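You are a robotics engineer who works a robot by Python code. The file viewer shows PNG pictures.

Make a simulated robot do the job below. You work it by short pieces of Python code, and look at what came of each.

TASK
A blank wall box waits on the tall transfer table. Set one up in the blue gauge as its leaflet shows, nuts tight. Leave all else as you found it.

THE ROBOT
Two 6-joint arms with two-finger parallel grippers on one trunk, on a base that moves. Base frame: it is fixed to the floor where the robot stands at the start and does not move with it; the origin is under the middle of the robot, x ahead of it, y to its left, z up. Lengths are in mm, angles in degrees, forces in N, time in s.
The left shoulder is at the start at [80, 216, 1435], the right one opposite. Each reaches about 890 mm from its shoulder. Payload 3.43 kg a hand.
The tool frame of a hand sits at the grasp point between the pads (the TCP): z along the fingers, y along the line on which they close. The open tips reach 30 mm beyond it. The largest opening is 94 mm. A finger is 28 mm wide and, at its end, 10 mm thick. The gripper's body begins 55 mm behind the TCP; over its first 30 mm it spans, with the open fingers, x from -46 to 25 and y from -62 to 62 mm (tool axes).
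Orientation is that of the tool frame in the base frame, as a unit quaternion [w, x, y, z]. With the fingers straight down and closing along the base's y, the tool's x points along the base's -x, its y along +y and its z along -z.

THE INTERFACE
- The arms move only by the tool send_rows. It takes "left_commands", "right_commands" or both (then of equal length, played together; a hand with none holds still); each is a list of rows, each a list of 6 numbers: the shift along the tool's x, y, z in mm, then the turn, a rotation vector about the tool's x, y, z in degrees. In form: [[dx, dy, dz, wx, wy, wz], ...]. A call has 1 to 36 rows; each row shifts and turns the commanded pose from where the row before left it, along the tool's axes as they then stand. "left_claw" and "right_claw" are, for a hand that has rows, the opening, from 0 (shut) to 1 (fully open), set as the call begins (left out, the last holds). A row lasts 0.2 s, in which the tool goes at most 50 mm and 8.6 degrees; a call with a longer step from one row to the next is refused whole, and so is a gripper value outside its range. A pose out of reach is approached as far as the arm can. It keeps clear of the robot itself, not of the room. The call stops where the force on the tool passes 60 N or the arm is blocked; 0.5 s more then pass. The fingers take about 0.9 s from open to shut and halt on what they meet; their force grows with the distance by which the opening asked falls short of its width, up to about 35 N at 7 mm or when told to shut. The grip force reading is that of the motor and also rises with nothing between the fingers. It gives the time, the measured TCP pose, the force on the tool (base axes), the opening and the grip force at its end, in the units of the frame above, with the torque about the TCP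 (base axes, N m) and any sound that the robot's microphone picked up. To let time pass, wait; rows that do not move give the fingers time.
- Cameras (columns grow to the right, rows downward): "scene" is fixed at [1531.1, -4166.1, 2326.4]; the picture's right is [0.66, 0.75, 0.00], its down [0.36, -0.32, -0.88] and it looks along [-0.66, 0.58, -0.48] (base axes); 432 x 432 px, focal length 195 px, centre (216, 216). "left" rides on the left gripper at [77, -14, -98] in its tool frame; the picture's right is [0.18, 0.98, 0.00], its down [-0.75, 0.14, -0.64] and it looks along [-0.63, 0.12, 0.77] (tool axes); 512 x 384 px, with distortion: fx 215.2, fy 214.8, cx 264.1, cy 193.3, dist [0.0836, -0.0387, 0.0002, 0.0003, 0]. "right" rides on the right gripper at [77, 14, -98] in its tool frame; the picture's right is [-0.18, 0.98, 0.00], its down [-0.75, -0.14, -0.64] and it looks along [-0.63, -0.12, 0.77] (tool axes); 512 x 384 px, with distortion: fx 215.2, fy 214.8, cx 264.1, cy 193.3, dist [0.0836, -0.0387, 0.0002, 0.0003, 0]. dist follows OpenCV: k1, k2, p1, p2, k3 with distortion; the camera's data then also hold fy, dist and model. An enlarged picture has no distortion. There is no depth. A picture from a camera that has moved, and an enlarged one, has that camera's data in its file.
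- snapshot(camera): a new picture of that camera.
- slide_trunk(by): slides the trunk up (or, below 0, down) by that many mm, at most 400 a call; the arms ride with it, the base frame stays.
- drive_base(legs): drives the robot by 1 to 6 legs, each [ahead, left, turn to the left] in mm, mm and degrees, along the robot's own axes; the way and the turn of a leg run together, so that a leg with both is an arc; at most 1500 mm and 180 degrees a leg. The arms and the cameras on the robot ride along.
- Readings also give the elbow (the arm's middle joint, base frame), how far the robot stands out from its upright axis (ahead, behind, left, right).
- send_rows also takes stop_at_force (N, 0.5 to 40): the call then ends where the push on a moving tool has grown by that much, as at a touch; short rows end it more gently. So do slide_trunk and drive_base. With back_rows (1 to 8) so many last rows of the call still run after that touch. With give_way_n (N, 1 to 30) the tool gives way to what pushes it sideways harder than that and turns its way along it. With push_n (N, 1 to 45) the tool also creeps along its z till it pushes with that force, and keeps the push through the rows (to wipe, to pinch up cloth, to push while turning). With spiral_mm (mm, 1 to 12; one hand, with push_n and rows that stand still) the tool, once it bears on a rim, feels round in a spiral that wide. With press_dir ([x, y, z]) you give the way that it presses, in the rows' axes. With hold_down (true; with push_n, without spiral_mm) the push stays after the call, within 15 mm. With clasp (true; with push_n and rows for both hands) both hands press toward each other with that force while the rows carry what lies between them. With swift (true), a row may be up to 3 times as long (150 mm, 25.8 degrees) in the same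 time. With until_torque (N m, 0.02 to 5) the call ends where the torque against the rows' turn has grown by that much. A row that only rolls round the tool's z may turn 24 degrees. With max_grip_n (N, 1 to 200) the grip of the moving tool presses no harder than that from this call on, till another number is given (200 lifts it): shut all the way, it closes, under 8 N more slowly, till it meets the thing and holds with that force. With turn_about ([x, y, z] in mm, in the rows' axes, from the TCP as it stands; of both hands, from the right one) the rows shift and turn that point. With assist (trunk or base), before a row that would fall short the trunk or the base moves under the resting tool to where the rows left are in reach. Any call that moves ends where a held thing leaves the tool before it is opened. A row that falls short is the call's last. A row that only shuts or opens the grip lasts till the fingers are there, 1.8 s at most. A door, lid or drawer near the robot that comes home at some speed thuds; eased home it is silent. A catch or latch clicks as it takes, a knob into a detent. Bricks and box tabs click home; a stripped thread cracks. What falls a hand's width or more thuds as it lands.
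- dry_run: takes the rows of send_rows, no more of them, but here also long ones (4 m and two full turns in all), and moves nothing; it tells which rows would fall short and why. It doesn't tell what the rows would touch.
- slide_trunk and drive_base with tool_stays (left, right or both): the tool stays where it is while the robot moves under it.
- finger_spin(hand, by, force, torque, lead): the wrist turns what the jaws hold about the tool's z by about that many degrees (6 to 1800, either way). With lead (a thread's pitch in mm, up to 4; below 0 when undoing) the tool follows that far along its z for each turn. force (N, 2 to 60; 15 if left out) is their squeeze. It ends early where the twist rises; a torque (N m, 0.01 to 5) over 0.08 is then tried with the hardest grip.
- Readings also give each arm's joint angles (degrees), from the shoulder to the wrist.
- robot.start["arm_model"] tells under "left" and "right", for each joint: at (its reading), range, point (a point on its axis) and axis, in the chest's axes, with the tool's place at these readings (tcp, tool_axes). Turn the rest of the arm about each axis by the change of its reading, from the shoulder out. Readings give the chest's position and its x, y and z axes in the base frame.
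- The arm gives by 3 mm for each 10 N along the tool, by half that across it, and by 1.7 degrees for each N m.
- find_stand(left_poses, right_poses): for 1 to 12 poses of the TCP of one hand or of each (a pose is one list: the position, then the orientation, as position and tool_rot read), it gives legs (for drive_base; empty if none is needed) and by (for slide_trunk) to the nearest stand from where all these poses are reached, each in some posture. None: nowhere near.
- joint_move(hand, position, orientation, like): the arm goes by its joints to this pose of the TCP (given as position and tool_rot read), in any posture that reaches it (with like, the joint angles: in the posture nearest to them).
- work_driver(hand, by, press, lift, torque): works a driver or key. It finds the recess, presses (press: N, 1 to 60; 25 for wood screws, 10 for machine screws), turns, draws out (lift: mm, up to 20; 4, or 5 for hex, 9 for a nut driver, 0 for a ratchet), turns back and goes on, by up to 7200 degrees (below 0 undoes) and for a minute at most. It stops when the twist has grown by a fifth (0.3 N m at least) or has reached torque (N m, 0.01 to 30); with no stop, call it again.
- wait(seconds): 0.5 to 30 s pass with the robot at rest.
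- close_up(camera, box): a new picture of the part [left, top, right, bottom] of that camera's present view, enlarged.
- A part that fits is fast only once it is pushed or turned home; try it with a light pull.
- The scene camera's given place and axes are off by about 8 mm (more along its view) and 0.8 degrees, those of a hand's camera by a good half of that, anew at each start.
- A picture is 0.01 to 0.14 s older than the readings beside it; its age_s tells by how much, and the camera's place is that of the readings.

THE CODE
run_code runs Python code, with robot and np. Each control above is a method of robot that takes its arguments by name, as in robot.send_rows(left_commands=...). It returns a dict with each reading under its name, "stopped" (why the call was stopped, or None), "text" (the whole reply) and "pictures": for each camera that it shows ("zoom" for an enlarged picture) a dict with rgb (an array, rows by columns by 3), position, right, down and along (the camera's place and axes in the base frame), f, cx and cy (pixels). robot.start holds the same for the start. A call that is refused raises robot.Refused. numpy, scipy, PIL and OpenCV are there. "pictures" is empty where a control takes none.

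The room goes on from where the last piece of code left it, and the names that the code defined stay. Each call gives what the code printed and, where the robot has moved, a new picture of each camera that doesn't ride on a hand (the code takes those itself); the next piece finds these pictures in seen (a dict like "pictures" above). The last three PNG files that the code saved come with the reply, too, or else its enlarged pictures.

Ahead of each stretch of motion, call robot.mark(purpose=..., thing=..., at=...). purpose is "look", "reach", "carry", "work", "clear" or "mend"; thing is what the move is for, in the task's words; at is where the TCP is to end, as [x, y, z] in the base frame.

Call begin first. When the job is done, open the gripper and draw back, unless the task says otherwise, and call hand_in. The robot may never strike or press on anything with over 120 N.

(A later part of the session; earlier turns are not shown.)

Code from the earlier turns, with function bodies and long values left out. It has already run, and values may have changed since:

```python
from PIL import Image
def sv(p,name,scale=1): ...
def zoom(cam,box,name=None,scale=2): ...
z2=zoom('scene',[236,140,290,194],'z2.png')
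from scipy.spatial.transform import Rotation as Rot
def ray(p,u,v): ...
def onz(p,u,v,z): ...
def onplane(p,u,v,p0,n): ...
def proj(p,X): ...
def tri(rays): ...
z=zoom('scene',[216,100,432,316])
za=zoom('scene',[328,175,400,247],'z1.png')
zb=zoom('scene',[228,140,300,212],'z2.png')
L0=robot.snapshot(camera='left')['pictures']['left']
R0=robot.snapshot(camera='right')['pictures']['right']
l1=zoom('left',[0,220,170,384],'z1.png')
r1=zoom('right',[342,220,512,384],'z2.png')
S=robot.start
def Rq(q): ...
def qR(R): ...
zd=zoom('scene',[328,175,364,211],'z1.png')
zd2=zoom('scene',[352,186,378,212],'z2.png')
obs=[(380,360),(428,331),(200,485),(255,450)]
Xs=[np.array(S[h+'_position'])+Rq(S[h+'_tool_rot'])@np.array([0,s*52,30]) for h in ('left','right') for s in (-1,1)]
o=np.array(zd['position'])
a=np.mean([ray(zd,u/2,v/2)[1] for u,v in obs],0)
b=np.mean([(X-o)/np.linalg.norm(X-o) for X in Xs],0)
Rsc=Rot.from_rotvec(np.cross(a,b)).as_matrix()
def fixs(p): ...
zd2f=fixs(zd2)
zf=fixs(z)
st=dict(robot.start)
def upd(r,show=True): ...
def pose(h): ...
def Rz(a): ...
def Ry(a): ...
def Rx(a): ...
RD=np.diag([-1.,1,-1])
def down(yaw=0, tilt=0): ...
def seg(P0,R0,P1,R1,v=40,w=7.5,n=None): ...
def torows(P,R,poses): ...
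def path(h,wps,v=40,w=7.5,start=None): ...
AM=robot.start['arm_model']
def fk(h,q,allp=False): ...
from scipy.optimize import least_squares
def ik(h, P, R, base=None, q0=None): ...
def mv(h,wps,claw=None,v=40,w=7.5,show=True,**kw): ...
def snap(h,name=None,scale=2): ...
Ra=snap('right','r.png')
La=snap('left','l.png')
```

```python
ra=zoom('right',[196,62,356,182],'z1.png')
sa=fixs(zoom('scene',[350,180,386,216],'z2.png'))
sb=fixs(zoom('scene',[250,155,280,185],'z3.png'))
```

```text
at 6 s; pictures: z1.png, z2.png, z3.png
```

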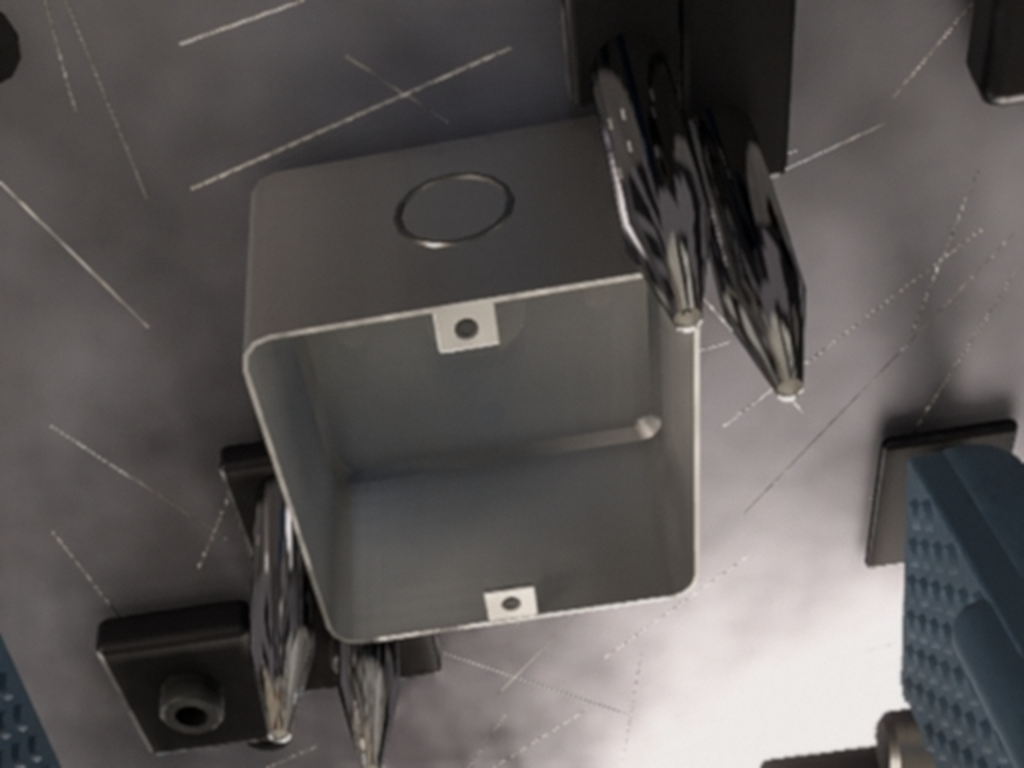

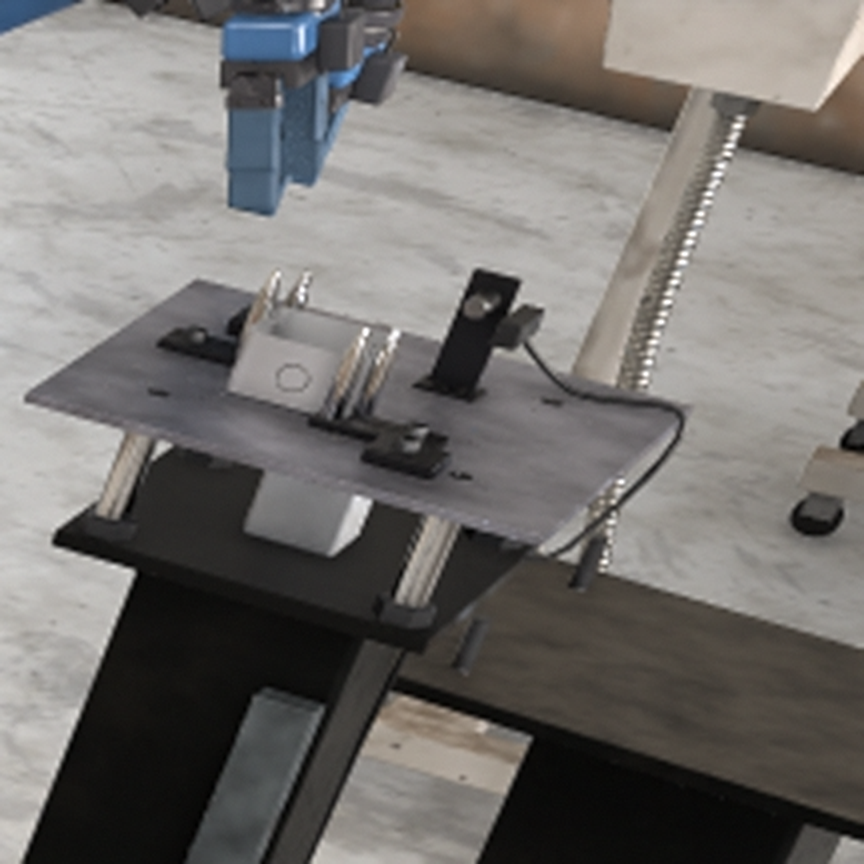

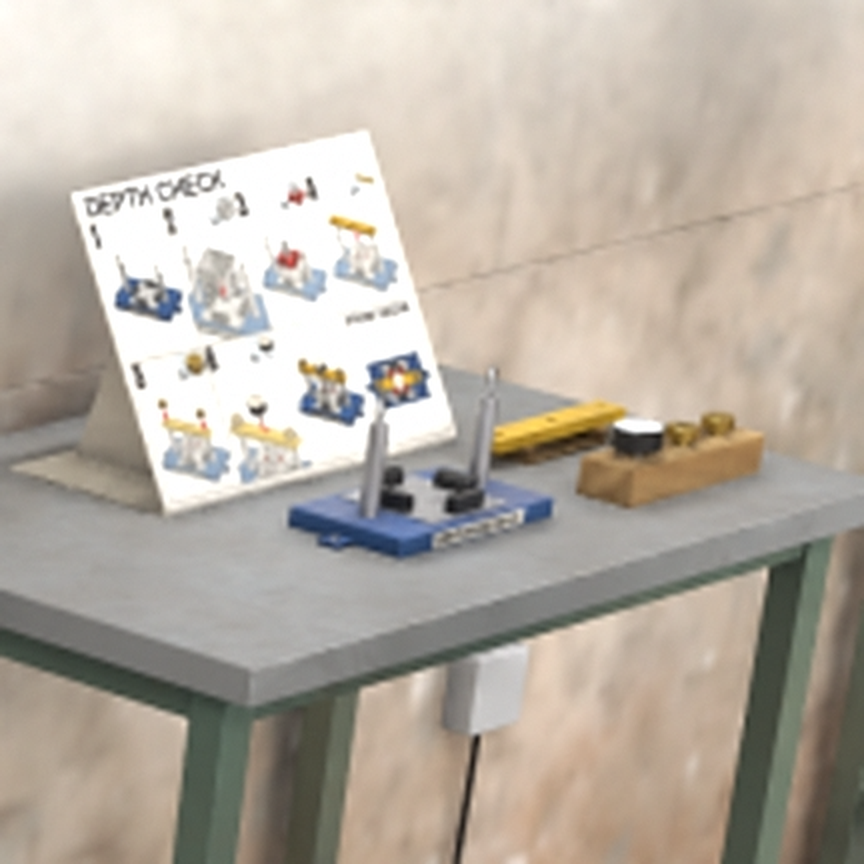

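```python
for a,b in [((686,318),(277,271)),((790,388),(307,272)),((278,740),(365,328))]:
    print('pin',tri([ray(ra,a[0]/2,a[1]/2),ray(sa,b[0]/2,b[1]/2)]))
print('hole',tri([ray(Ra,808/2,45/2),ray(La,37/2,312/2)]))
print('bracket foot',tri([ray(Ra,709/2,258/2),ray(La,90/2,476/2)]))
for h in (1040,1045,1050):
    print(h,[onz(ra,u/2,v/2,h) for u,v in [(466,328),(511,603),(270,337),(638,275),(247,370),(325,625),(360,641),(675,596),(695,575),(697,345)]])
print([onz(ra,u/2,v/2,1000) for u,v in [(280,172),(590,116)]])
```

```text
pin (array([ 854.45,  -77.82, 1072.58]), [3.2812492066581895, 3.2812492066582433])
pin (array([ 869.72,  -62.87, 1072.77]), [3.490632142523717, 3.4906321425240243])
pin (array([ 930.87, -159.45, 1073.54]), [4.2008070319240565, 4.200807031923798])
hole (array([ 834.39,   25.85, 1006.39]), [0.5034781023274842, 0.5034781023275706])
bracket foot (array([ 948.68,    0.97, 1006.49]), [1.5863092839646205, 1.5863092839647597])
1040 [array([ 876.6 , -109.55, 1040.  ]), array([ 944.88, -110.93, 1040.  ]), array([ 871.17, -142.59, 1040.  ]), array([ 872.69,  -79.91, 1040.  ]), array([ 876.76, -148.31, 1040.  ]), array([ 942.29, -150.62, 1040.  ]), array([ 948.91, -144.48, 1040.  ]), array([ 950.87,  -76.61, 1040.  ]), array([ 945.55,  -72.26, 1040.  ]), array([ 888.66,  -70.52, 1040.  ])]
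1045 [array([ 873.  , -109.31, 1045.  ]), array([ 939.63, -110.65, 1045.  ]), array([ 867.71, -141.54, 1045.  ]), array([ 869.19,  -80.38, 1045.  ]), array([ 873.16, -147.12, 1045.  ]), array([ 937.1 , -149.37, 1045.  ]), array([ 943.56, -143.39, 1045.  ]), array([ 945.47,  -77.16, 1045.  ]), array([ 940.28,  -72.92, 1045.  ]), array([ 884.77,  -71.22, 1045.  ])]
1050 [array([ 869.41, -109.06, 1050.  ]), array([ 934.37, -110.37, 1050.  ]), array([ 864.25, -140.49, 1050.  ]), array([ 865.69,  -80.86, 1050.  ]), array([ 869.56, -145.93, 1050.  ]), array([ 931.91, -148.13, 1050.  ]), array([ 938.2 , -142.29, 1050.  ]), array([ 940.07,  -77.72, 1050.  ]), array([ 935.01,  -73.58, 1050.  ]), array([ 880.88,  -71.92, 1050.  ])]
[array([ 865.45, -139.66, 1000.  ]), array([ 866.78,  -82.75, 1000.  ])]
at 6 s; pictures: none, as the robot has not moved
```

```python
robot.mark(purpose='reach',thing='blank wall box',at=[899,-110,1059])
mv('right',[([899,-109.6,1120],down(-1.3))],v=30)
Rb=snap('right','r.png'); rb=zoom('right',[176,60,396,225],'z1.png')
```

```text
t 7.2 stopped None base [237.0, 102.6, -0.1] trunk [-836.0, 4.0]
  left [780.7, 220.7, 1069.4] [0.0, 0.001, 1.0, 0.0] F [0.5, 0.3, 0.1] T [0.02, -0.03, -0.01] w 93.8 0.1 j [-11.6, 22.1, 0.0, 91.3, 0.0, -113.4, 11.6]
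  right [897.6, -111.1, 1121.2] [0.001, 0.01, 1.0, 0.0] F [-0.5, 0.1, -0.5] T [-0.02, -0.04, 0.0] w 94.0 0.1 j [-0.4, 42.2, 0.0, 66.1, 0.0, -108.3, 1.6]
  > right joints allow a turn about the tool's z of: [170.0, -170.0]
at 7 s; pictures: scene, r.png, z1.png
```

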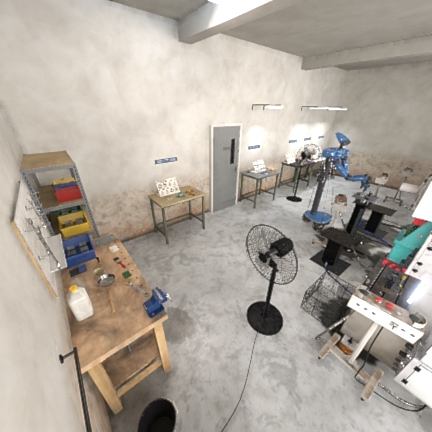

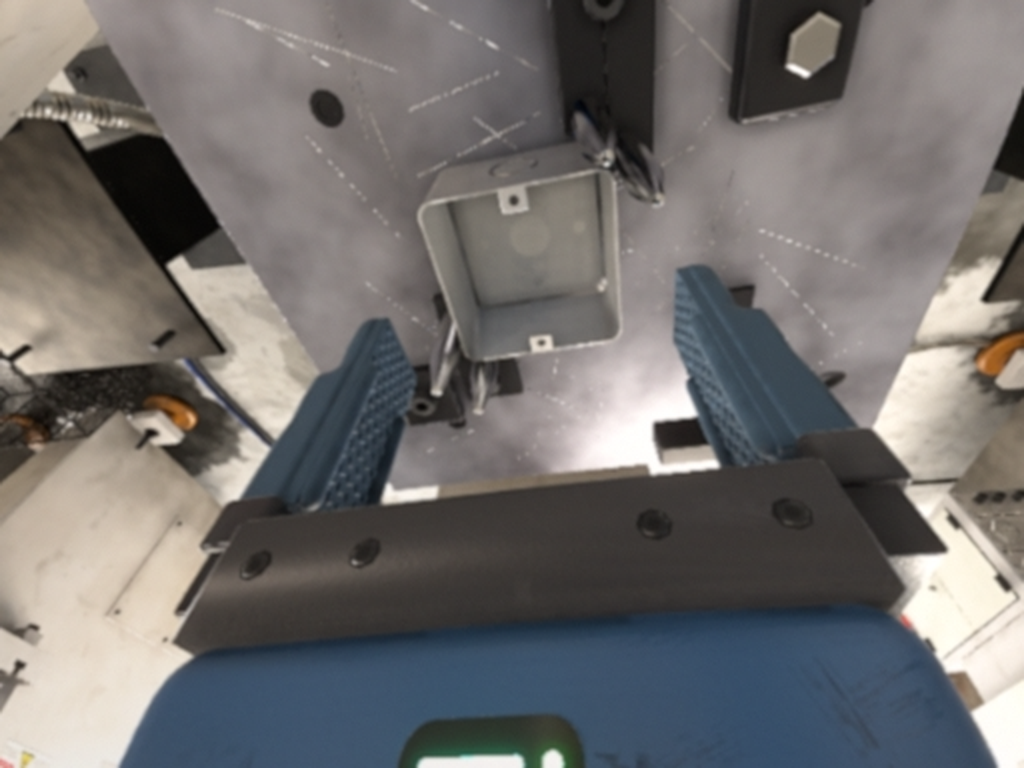

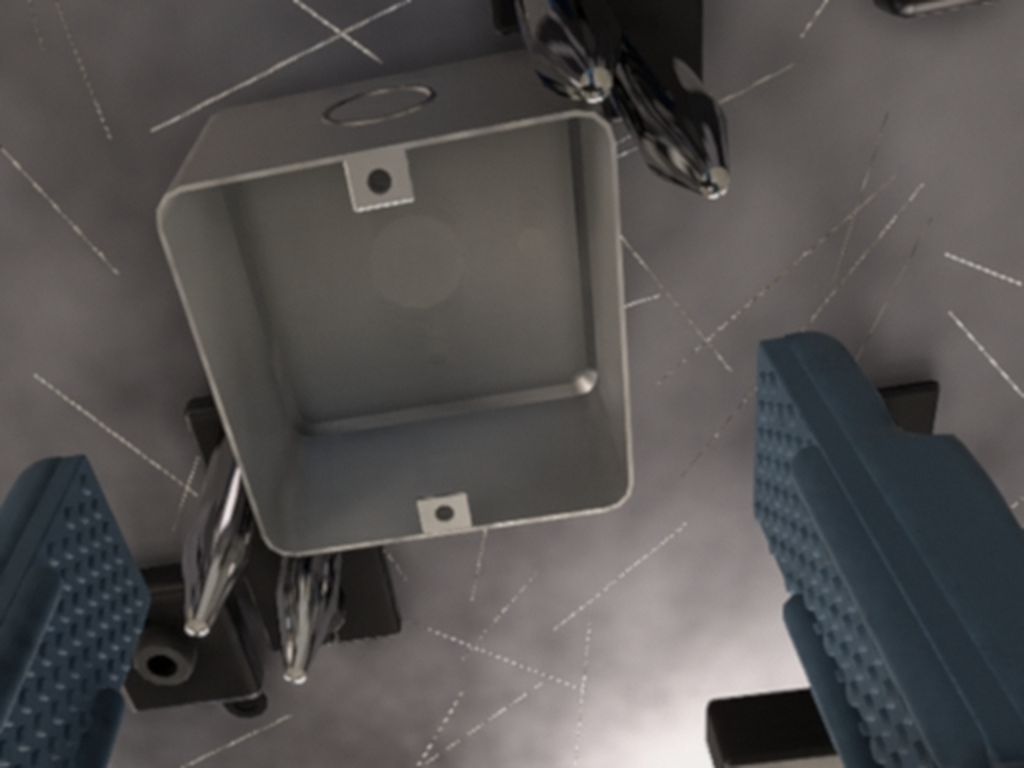

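```python
def T(*a):
    X,e=tri([ray(p,u/2,v/2) for p,u,v in a]); return X.round(1),np.round(e,1)
print(T((ra,466,328),(rb,379,180)),T((ra,511,603),(rb,444,513)))
print(T((ra,686,318),(rb,595,84)),T((ra,790,388),(rb,714,181)),T((ra,278,740),(rb,198,628)))
print([onz(rb,u/2,v/2,1053) for u,v in [(379,180),(444,513),(190,187),(580,115),(163,230),(262,530),(295,554),(610,507),(631,485),(613,140)]])
# finger tip corners in tool frame
P,R=pose('right')
for u,v in [(83,456),(150,600),(760,343),(755,510)]:
    X=onplane(rb,u/2,v/2,P+R[:,2]*30,R[:,2]); print(R.T@(X-P))
lb=zoom('left',[150,60,370,225],'z1.png')
for h,p in (('right',rb),('left',lb)):
    P,R=pose(h); print(h,R.T@(p['position']-P),R.T@p['right'],R.T@p['down'],R.T@p['along'])
```

```text
(array([ 869.5, -109.8, 1050.1]), array([0.8, 0.8])) (array([ 932.8, -111.2, 1051.7]), array([0.9, 0.9]))
(array([ 856.6,  -77.7, 1074.8]), array([0.9, 0.9])) (array([ 871.8,  -62.9, 1075.2]), array([1., 1.])) (array([ 929.5, -157. , 1079.9]), array([0., 0.]))
[array([ 868.77, -110.33, 1053.  ]), array([ 932.21, -111.98, 1053.  ]), array([ 863.73, -139.55, 1053.  ]), array([ 865.81,  -78.68, 1053.  ]), array([ 869.18, -146.08, 1053.  ]), array([ 928.8 , -147.98, 1053.  ]), array([ 935.81, -143.22, 1053.  ]), array([ 937.45,  -80.12, 1053.  ]), array([ 933.21,  -75.77, 1053.  ]), array([ 870.36,  -74.11, 1053.  ])]
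[ 10.51 -46.29  30.  ]
[-16.66 -46.06  30.  ]
[10.18 49.11 30.  ]
[-16.95  49.15  30.  ]
right [ 76.81  14.56 -97.85] [-0.18  0.98 -0.  ] [-0.75 -0.14 -0.64] [-0.63 -0.12  0.77]
left [ 76.37 -16.85 -98.3 ] [0.19 0.98 0.  ] [-0.75  0.14 -0.64] [-0.63  0.12  0.77]
at 7 s; pictures: z1.png
```

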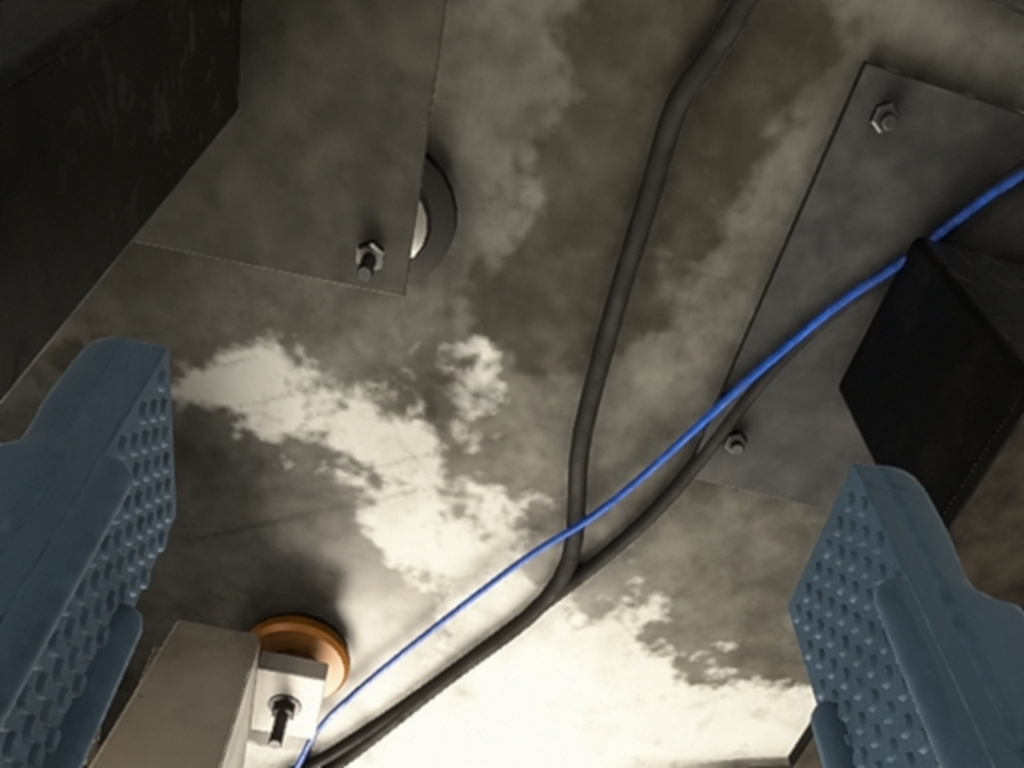

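```python
print(La['position'],lb['position'],La['along'],lb['along'],Ra['position'],ra['position'],Rb['position'],rb['position'])
def rel(h,d,R1=None,claw=None,v=40,**kw):
    P,R=pose(h); return mv(h,[(P+np.array(d,float),R1 if R1 is not None else R)],claw=claw,v=v,**kw)
def grip(h,c,n=1,**kw):
    return upd(robot.send_rows(**{h+'_commands':[[0]*6]*n,h+'_claw':c},**kw))
r=rel('right',[1,-0.5,-62],v=20,stop_at_force=8)
if not r['stopped']:
    grip('right',0,n=1)
Rc=snap('right','r.png'); rc=zoom('right',[156,80,376,245],'z1.png')
```

```text
[ 705.6  205.3 1166.5] [ 704.3  204.  1167.7] [ 0.63  0.12 -0.77] [ 0.63  0.12 -0.77] [ 728.8  -99.4 1245.6] [ 728.8  -99.4 1245.6] [ 820.9  -95.  1218.9] [ 820.9  -95.  1218.9]
t 10.2 stopped None base [237.1, 102.6, -0.1] trunk [-836.0, 4.0]
  left [781.2, 219.9, 1070.2] [0.0, 0.001, 1.0, 0.0] F [0.1, 0.0, 0.6] T [-0.01, 0.01, -0.01] w 93.8 0.0 j [-11.6, 22.1, 0.0, 91.3, 0.0, -113.4, 11.6]
  right [898.6, -110.6, 1058.6] [0.001, 0.01, 1.0, 0.0] F [-0.8, 0.3, -0.7] T [0.0, 0.03, -0.02] w 94.0 0.0 j [-0.4, 40.6, 0.0, 57.8, 0.0, -98.3, 1.6]
  > right joints allow a turn about the tool's z of: [170.0, -170.0]
t 11.3 stopped None base [237.1, 102.6, -0.1] trunk [-836.0, 4.0]
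  left [780.9, 220.0, 1070.4] [0.0, 0.001, 1.0, 0.0] F [-0.5, -0.6, 0.3] T [0.01, 0.01, 0.01] w 93.8 0.0 j [-11.6, 22.1, 0.0, 91.3, 0.0, -113.4, 11.6]
  right [899.3, -111.8, 1059.7] [0.001, 0.01, 1.0, 0.0] F [-0.3, -0.5, 1.3] T [-0.03, 0.11, 0.01] w 74.2 34.9 j [-0.4, 40.8, 0.0, 57.6, 0.0, -98.4, 1.6]
  > left_mean force: [-0.17, 0.0, 0.21]
  > right_mean force: [-0.27, -0.14, 0.35]
  > right joints allow a turn about the tool's z of: [170.0, -170.0]
at 11 s; pictures: scene, r.png, z1.png
```

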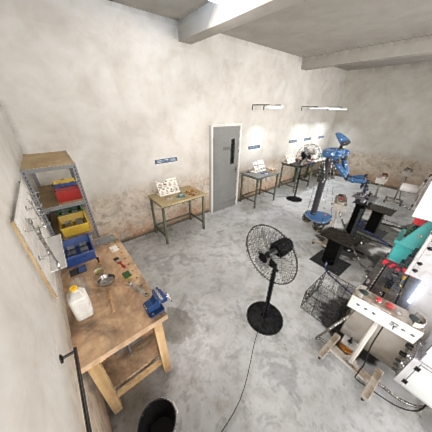

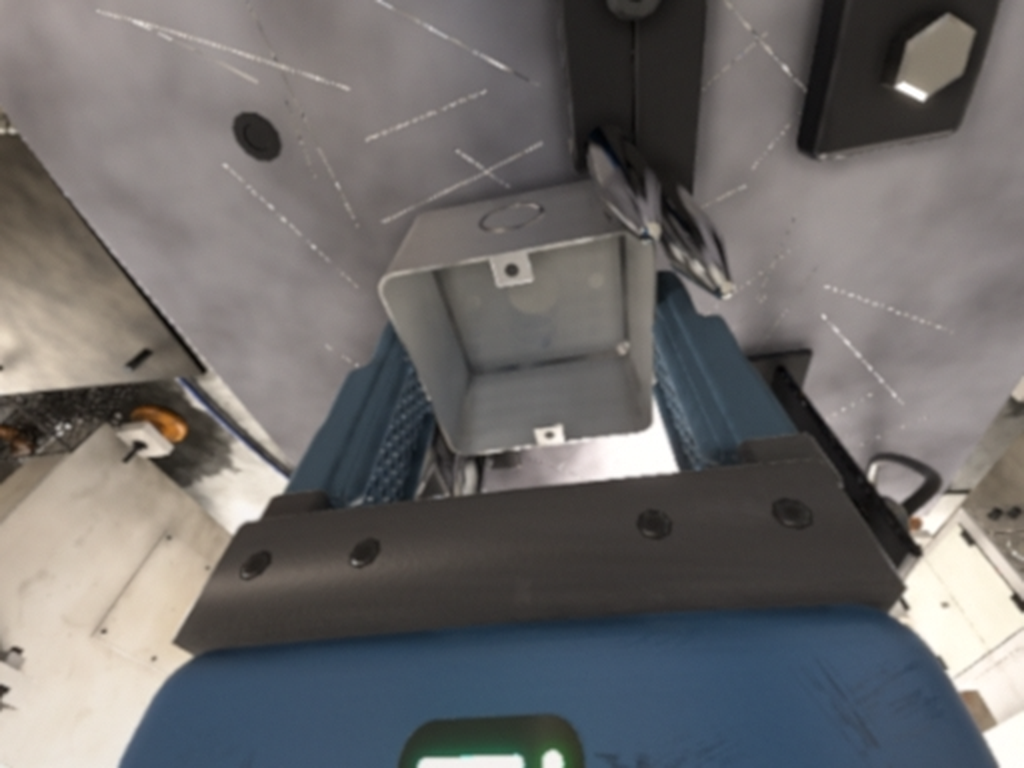

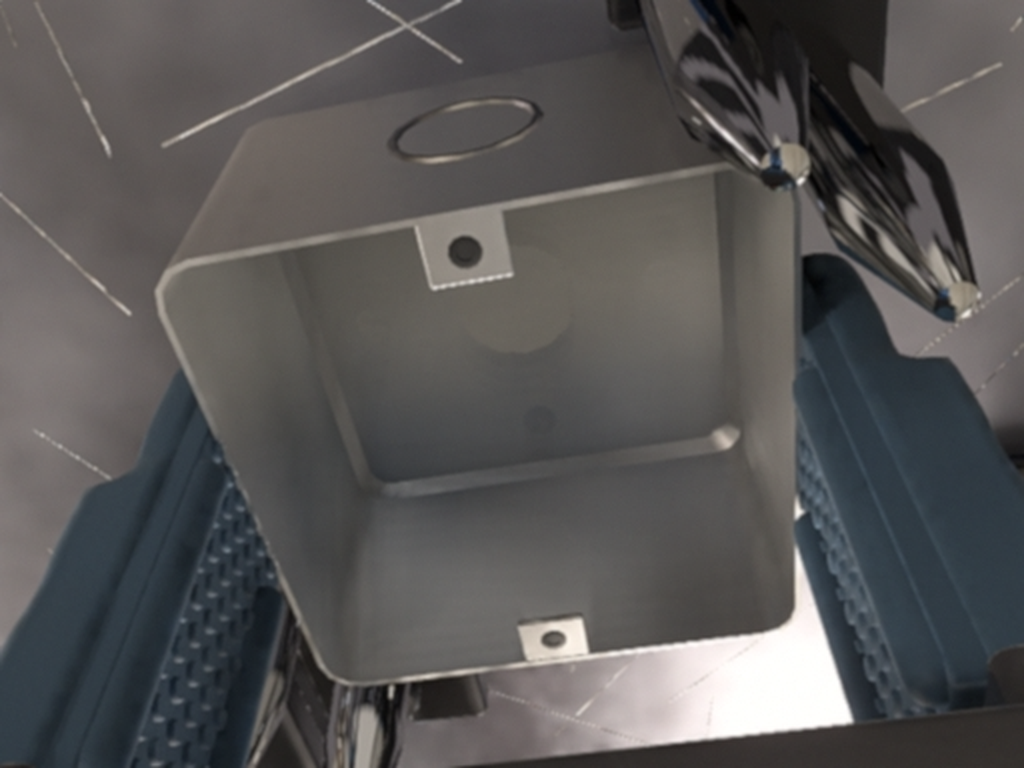

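```python
print(T((ra,466,328),(rb,379,180),(rc,464,251)),T((ra,511,603),(rb,444,513),(rc,554,639)))
Pg,Rg=pose('right')
robot.mark(purpose='carry',thing='blank wall box',at=[899,-111,1160])
r=rel('right',[0,0,100],v=15)
zbf=fixs(zb); z2f=fixs(z2)
for n,(u,v) in dict(fl=(318,820),fr=(548,724),bl=(150,742)).items(): print(n,onz(zbf,u/2,v/2,0))
for h in (830,840,850):
    print(h,[onz(z2f,u/2,v/2,h).round() for u,v in [(360,614),(718,510),(75,522)]])
h=840
for n,(u,v,dz) in dict(gauge=(460,521,20),red=(192,522,0),bar=(533,478,20),rack=(597,510,0),leafL=(315,526,0),leafR=(478,484,0)).items(): print(n,onz(z2f,u/2,v/2,h+dz).round())
snap('right','r.png')
zz=fixs(zoom('scene',[230,110,410,290],'z1.png'))
```

```text
(array([ 869.3, -109.9, 1050.2]), array([0.8, 0.8, 0.3])) (array([ 934.2, -111.3, 1049.8]), array([1. , 1. , 0.5]))
t 13.1 stopped None base [237.1, 102.6, -0.1] trunk [-836.0, 4.0]
  left [781.2, 219.9, 1070.2] [0.0, 0.001, 1.0, 0.0] F [0.5, -0.3, 0.0] T [-0.02, 0.01, 0.0] w 93.8 0.1 j [-11.6, 22.1, 0.0, 91.3, 0.0, -113.4, 11.6]
  right [898.3, -111.8, 1160.0] [0.001, 0.01, 1.0, 0.0] F [0.4, -0.4, -1.8] T [0.0, -0.01, 0.03] w 74.2 35.0 j [-0.4, 44.1, 0.0, 69.8, 0.0, -113.8, 1.6]
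  > right joints allow a turn about the tool's z of: [170.0, -170.0]
fl [-1265.02  -237.96     0.  ]
fr [-1223.93   606.88     0.  ]
bl [-1797.06  -204.03     0.  ]
830 [array([-1256.,  -222.,   830.]), array([-1206.,   716.,   830.]), array([-1886.,  -177.,   830.])]
840 [array([-1237.,  -248.,   840.]), array([-1188.,   683.,   840.]), array([-1863.,  -204.,   840.])]
850 [array([-1219.,  -275.,   850.]), array([-1170.,   651.,   850.]), array([-1841.,  -230.,   850.])]
gauge [-1399.   233.   860.]
red [-1734.   -54.   840.]
bar [-1474.   551.   860.]
rack [-1325.   526.   840.]
leafL [-1582.    83.   840.]
leafR [-1556.   509.   840.]
at 13 s; pictures: scene, r.png, z1.png
```

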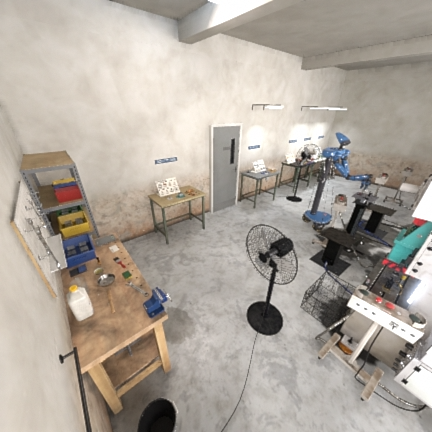

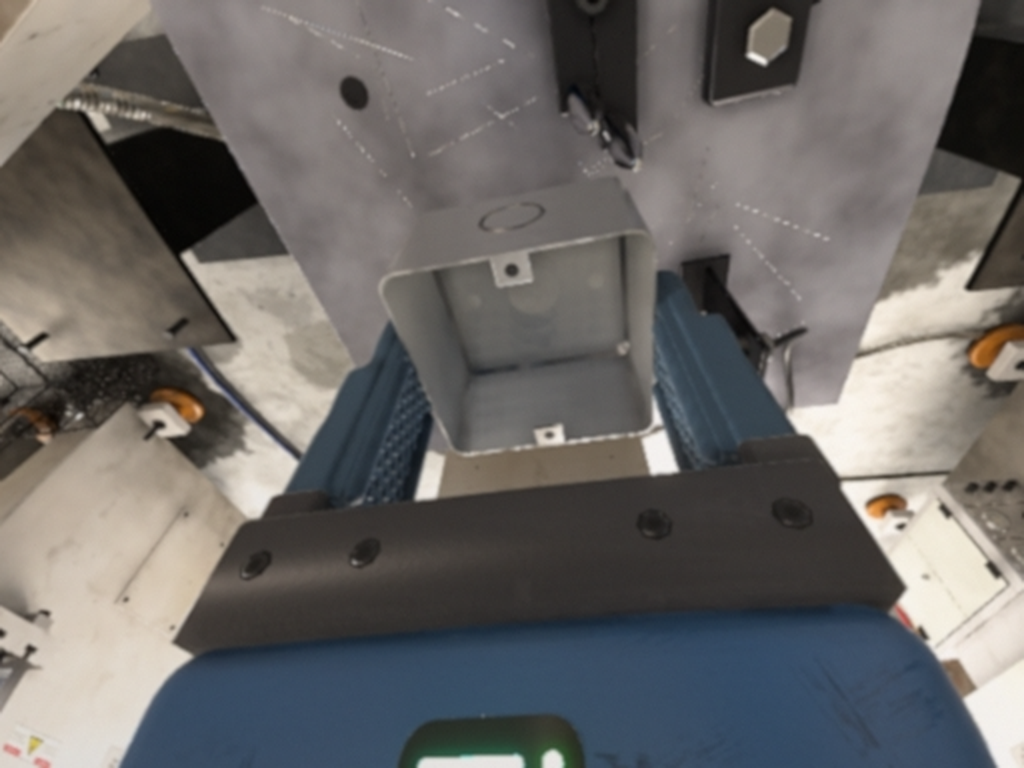

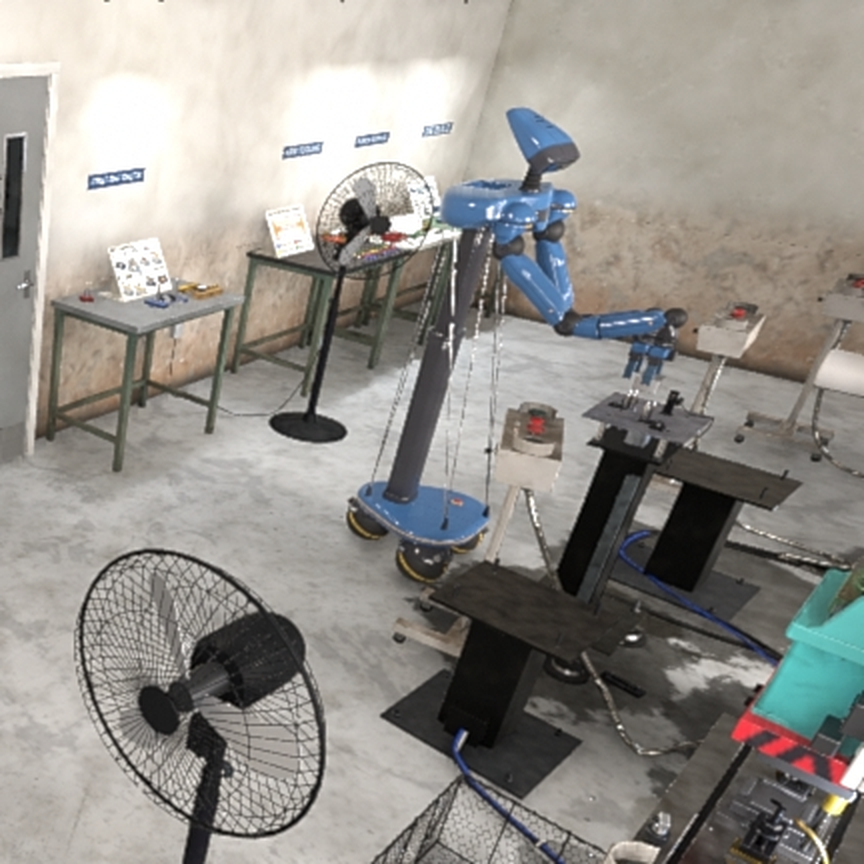

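```python
robot.mark(purpose='carry',thing='blank wall box',at=[-1470,440,1160])
upd(robot.drive_base(legs=[[-650,0,0],[0,0,-180],[400,-80,-3]]))
Rd=snap('right','r.png'); Ld=snap('left','l.png')
zz=fixs(zoom('scene',[228,130,310,212],'z1.png'))
```

```text
t 28.5 stopped None base [-813.0, 195.8, 176.5] trunk [-836.0, 4.0]
  left [-1364.5, 109.0, 1070.2] [0.0, 1.0, -0.031, -0.001] F [-0.1, 0.4, -0.1] T [0.02, -0.02, -0.05] w 93.8 0.0 j [-11.6, 22.1, 0.0, 91.3, 0.0, -113.4, 11.6]
  right [-1461.3, 447.1, 1160.6] [0.0, 0.999, -0.042, -0.001] F [-0.7, -0.1, -1.1] T [-0.03, -0.02, -0.05] w 74.2 34.4 j [-0.4, 44.1, 0.0, 69.6, 0.0, -113.7, 1.6]
at 28 s; pictures: scene, r.png, l.png, z1.png
```

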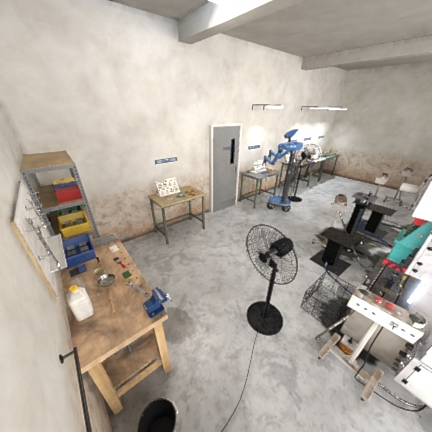

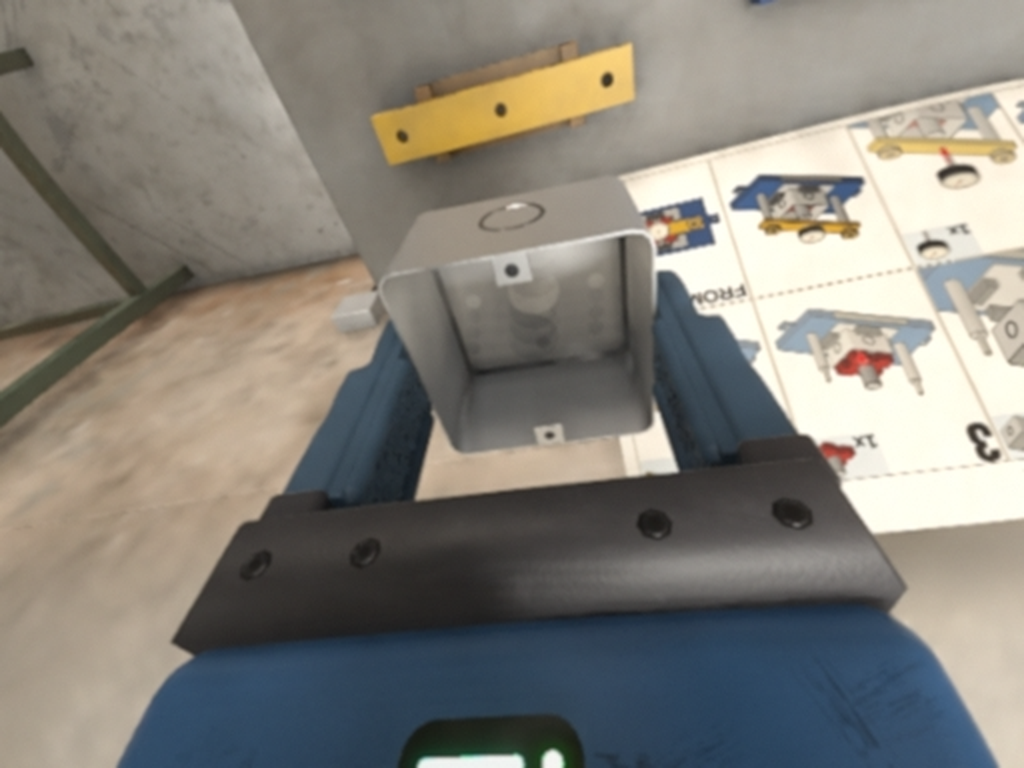

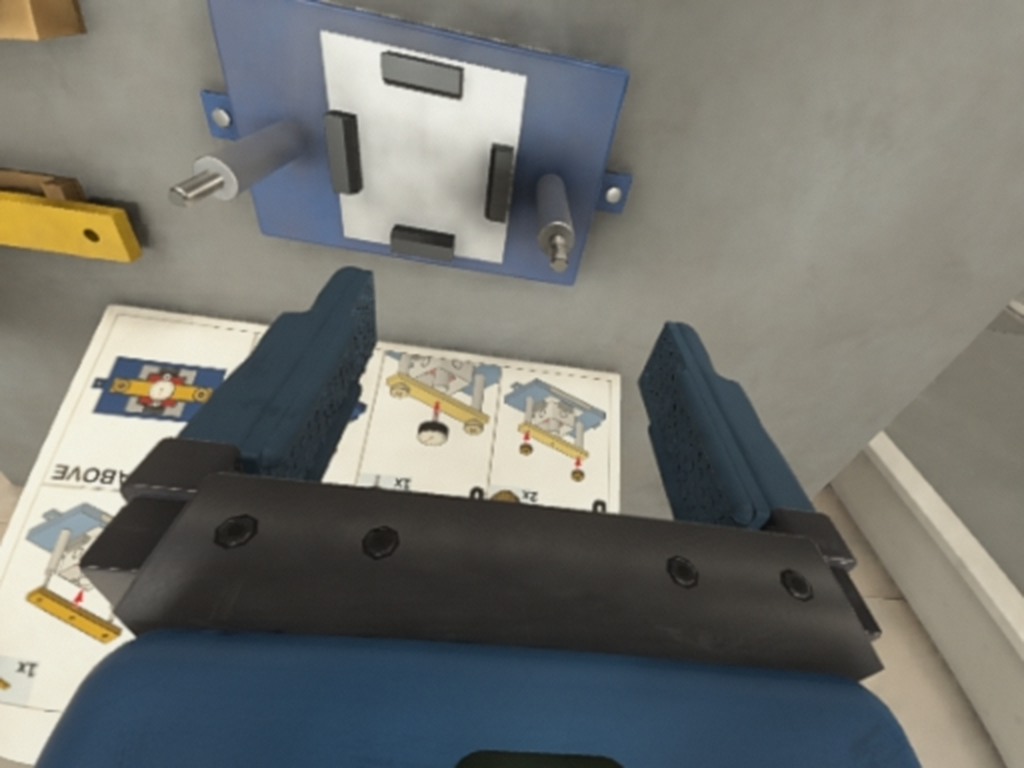

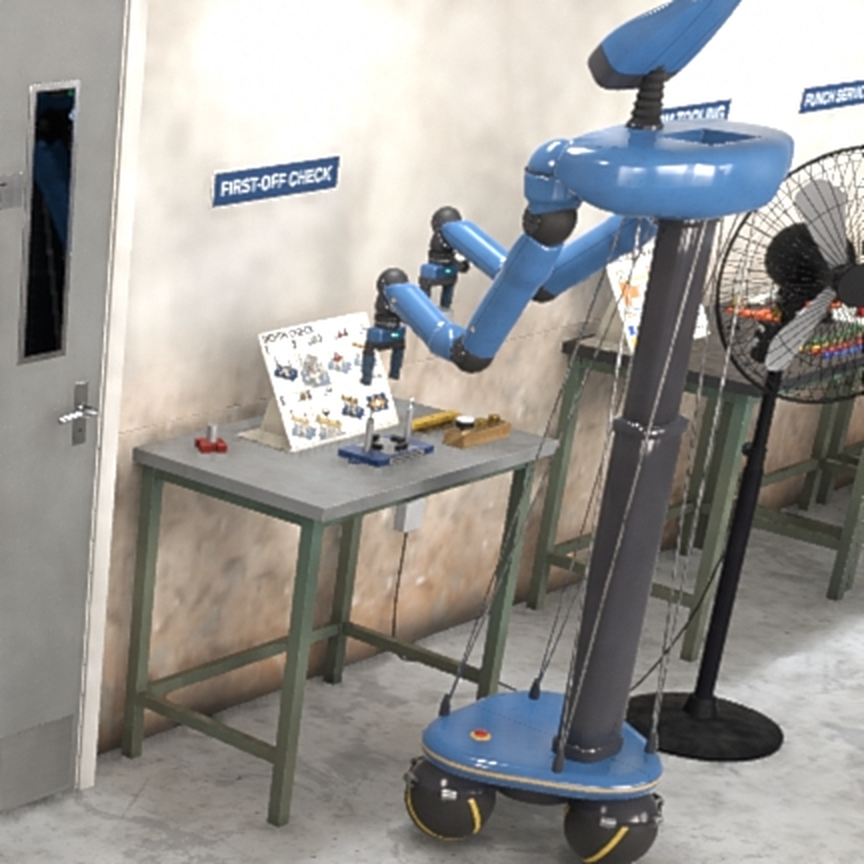

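```python
def zr(cam,box,name):
    p=zoom(cam,box); Image.fromarray(p['rgb']).rotate(180).resize((1024,768),Image.LANCZOS).save(name); return p
a1=zr('left',[36,162,126,230],'z1.png')
a2=zr('right',[352,120,512,240],'z2.png')
a3=zr('left',[170,160,320,265],'z3.png')
```

```text
at 28 s; pictures: z1.png, z2.png, z3.png
```

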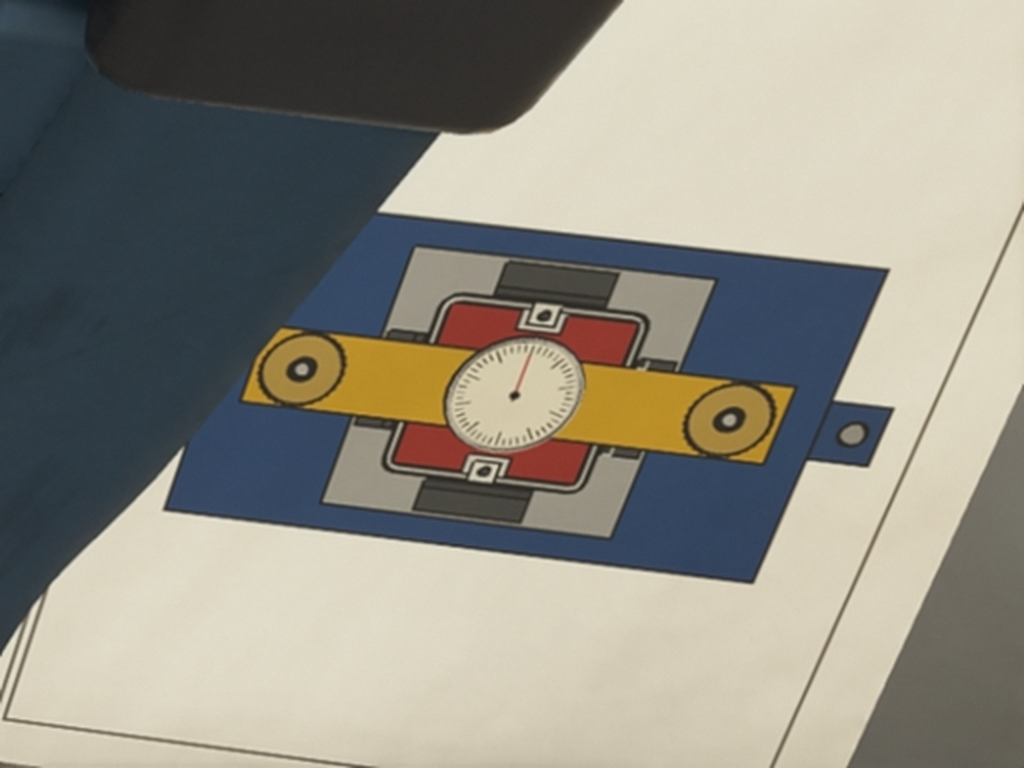

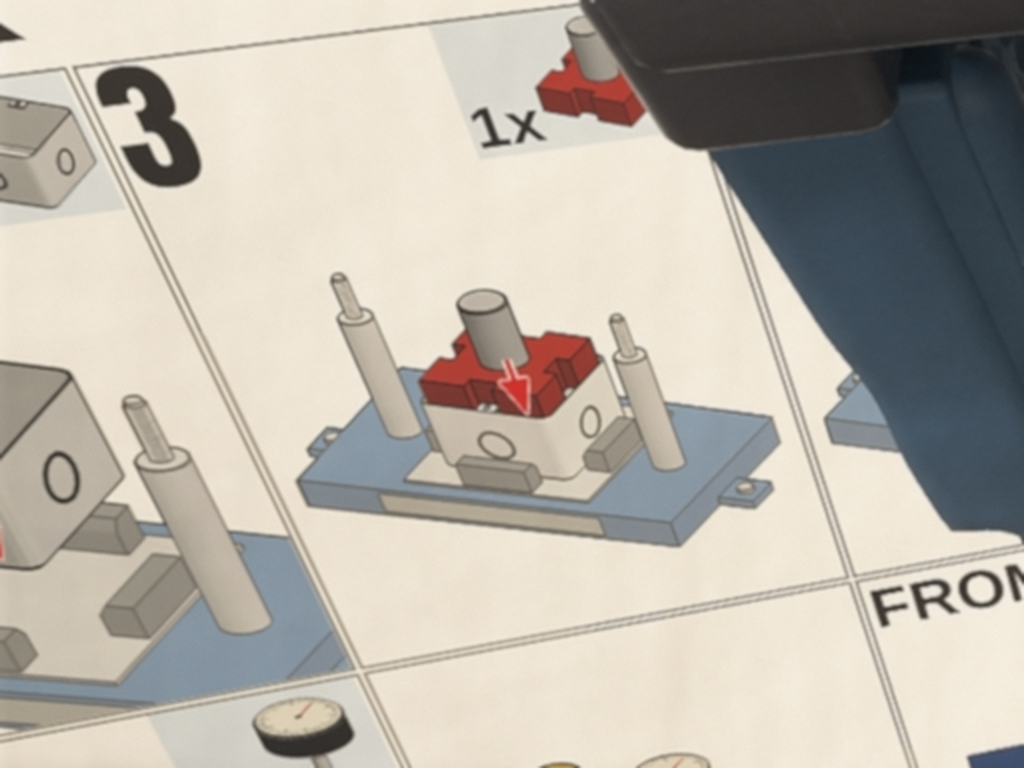

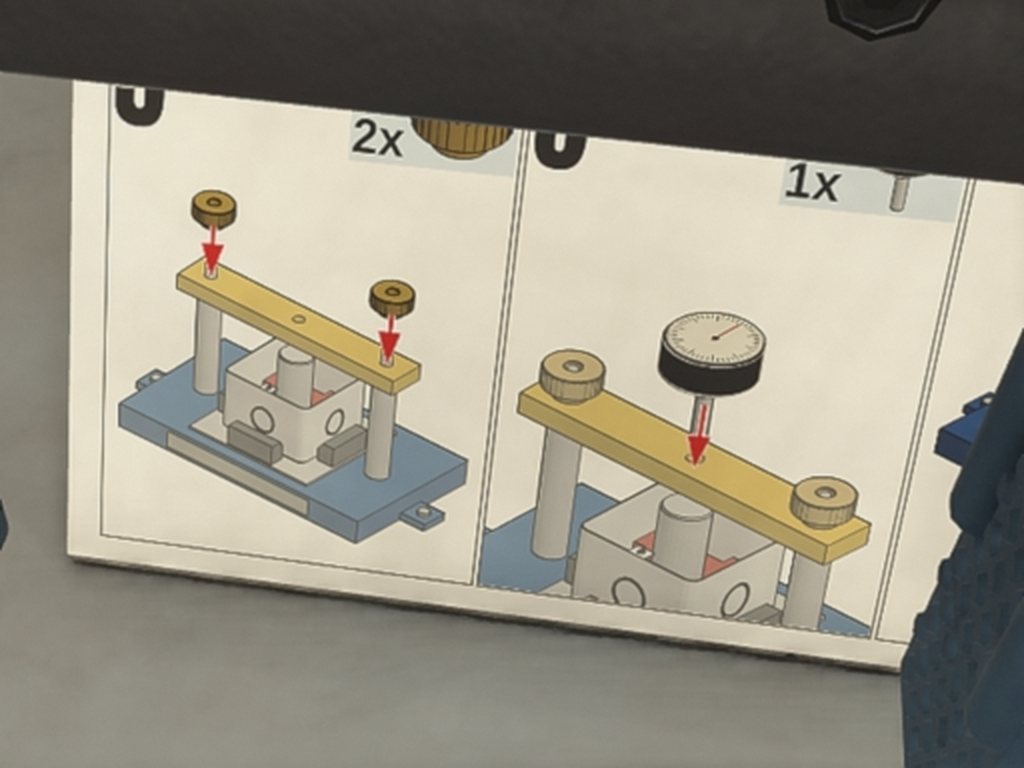

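```python
a4=zr('right',[356,70,441,134],'z1.png')
a5=zr('right',[380,140,475,210],'z2.png')
a6=zr('left',[0,235,120,350],'z3.png')
```

```text
at 28 s; pictures: z1.png, z2.png, z3.png
```

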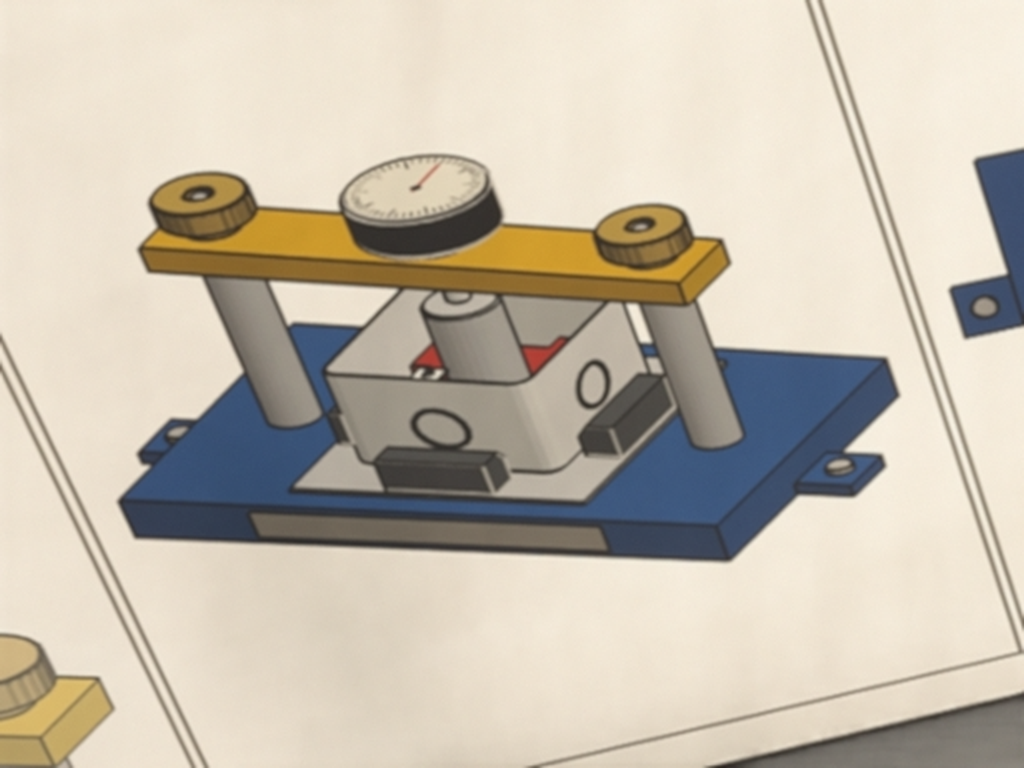

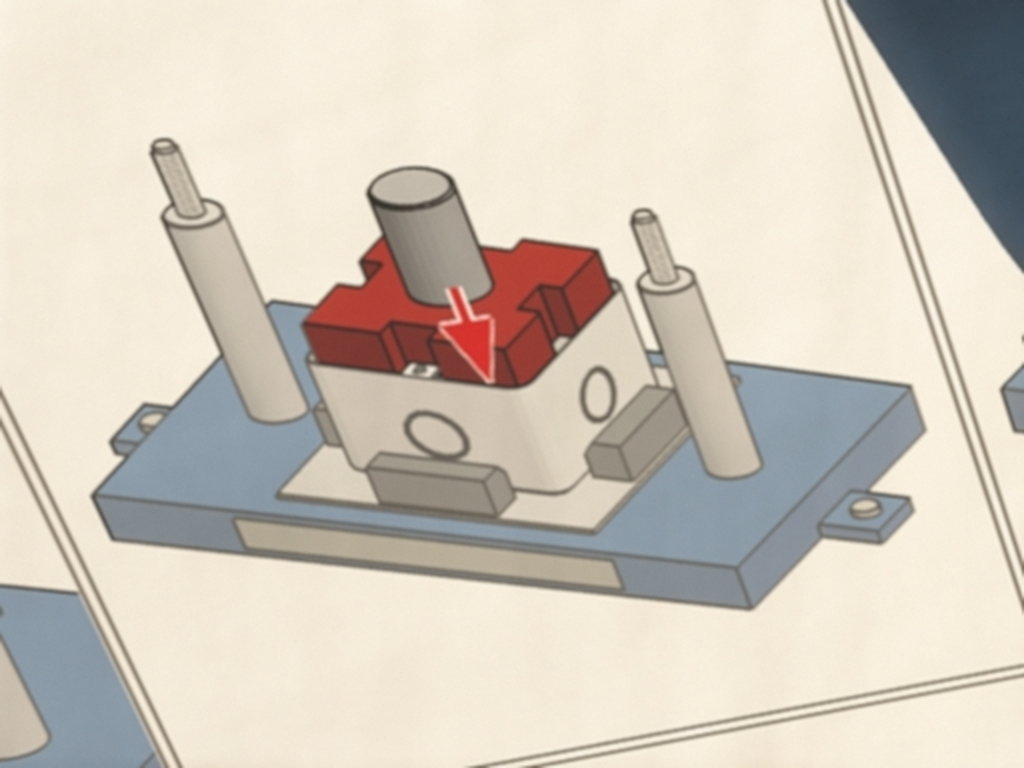

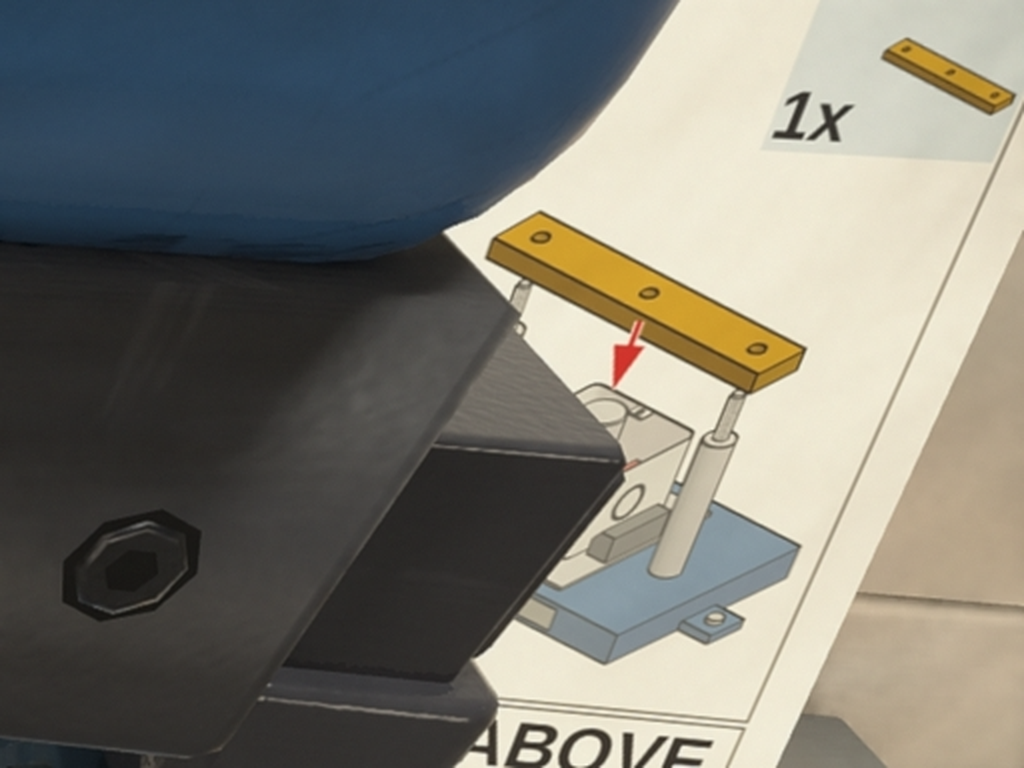

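```python
ld=zoom('left',[76,0,326,160],'z1.png')
rd=zoom('right',[176,0,396,120],'z2.png')
ld2=zoom('left',[0,60,110,170],'z3.png')
```

```text
at 28 s; pictures: z1.png, z2.png, z3.png
```

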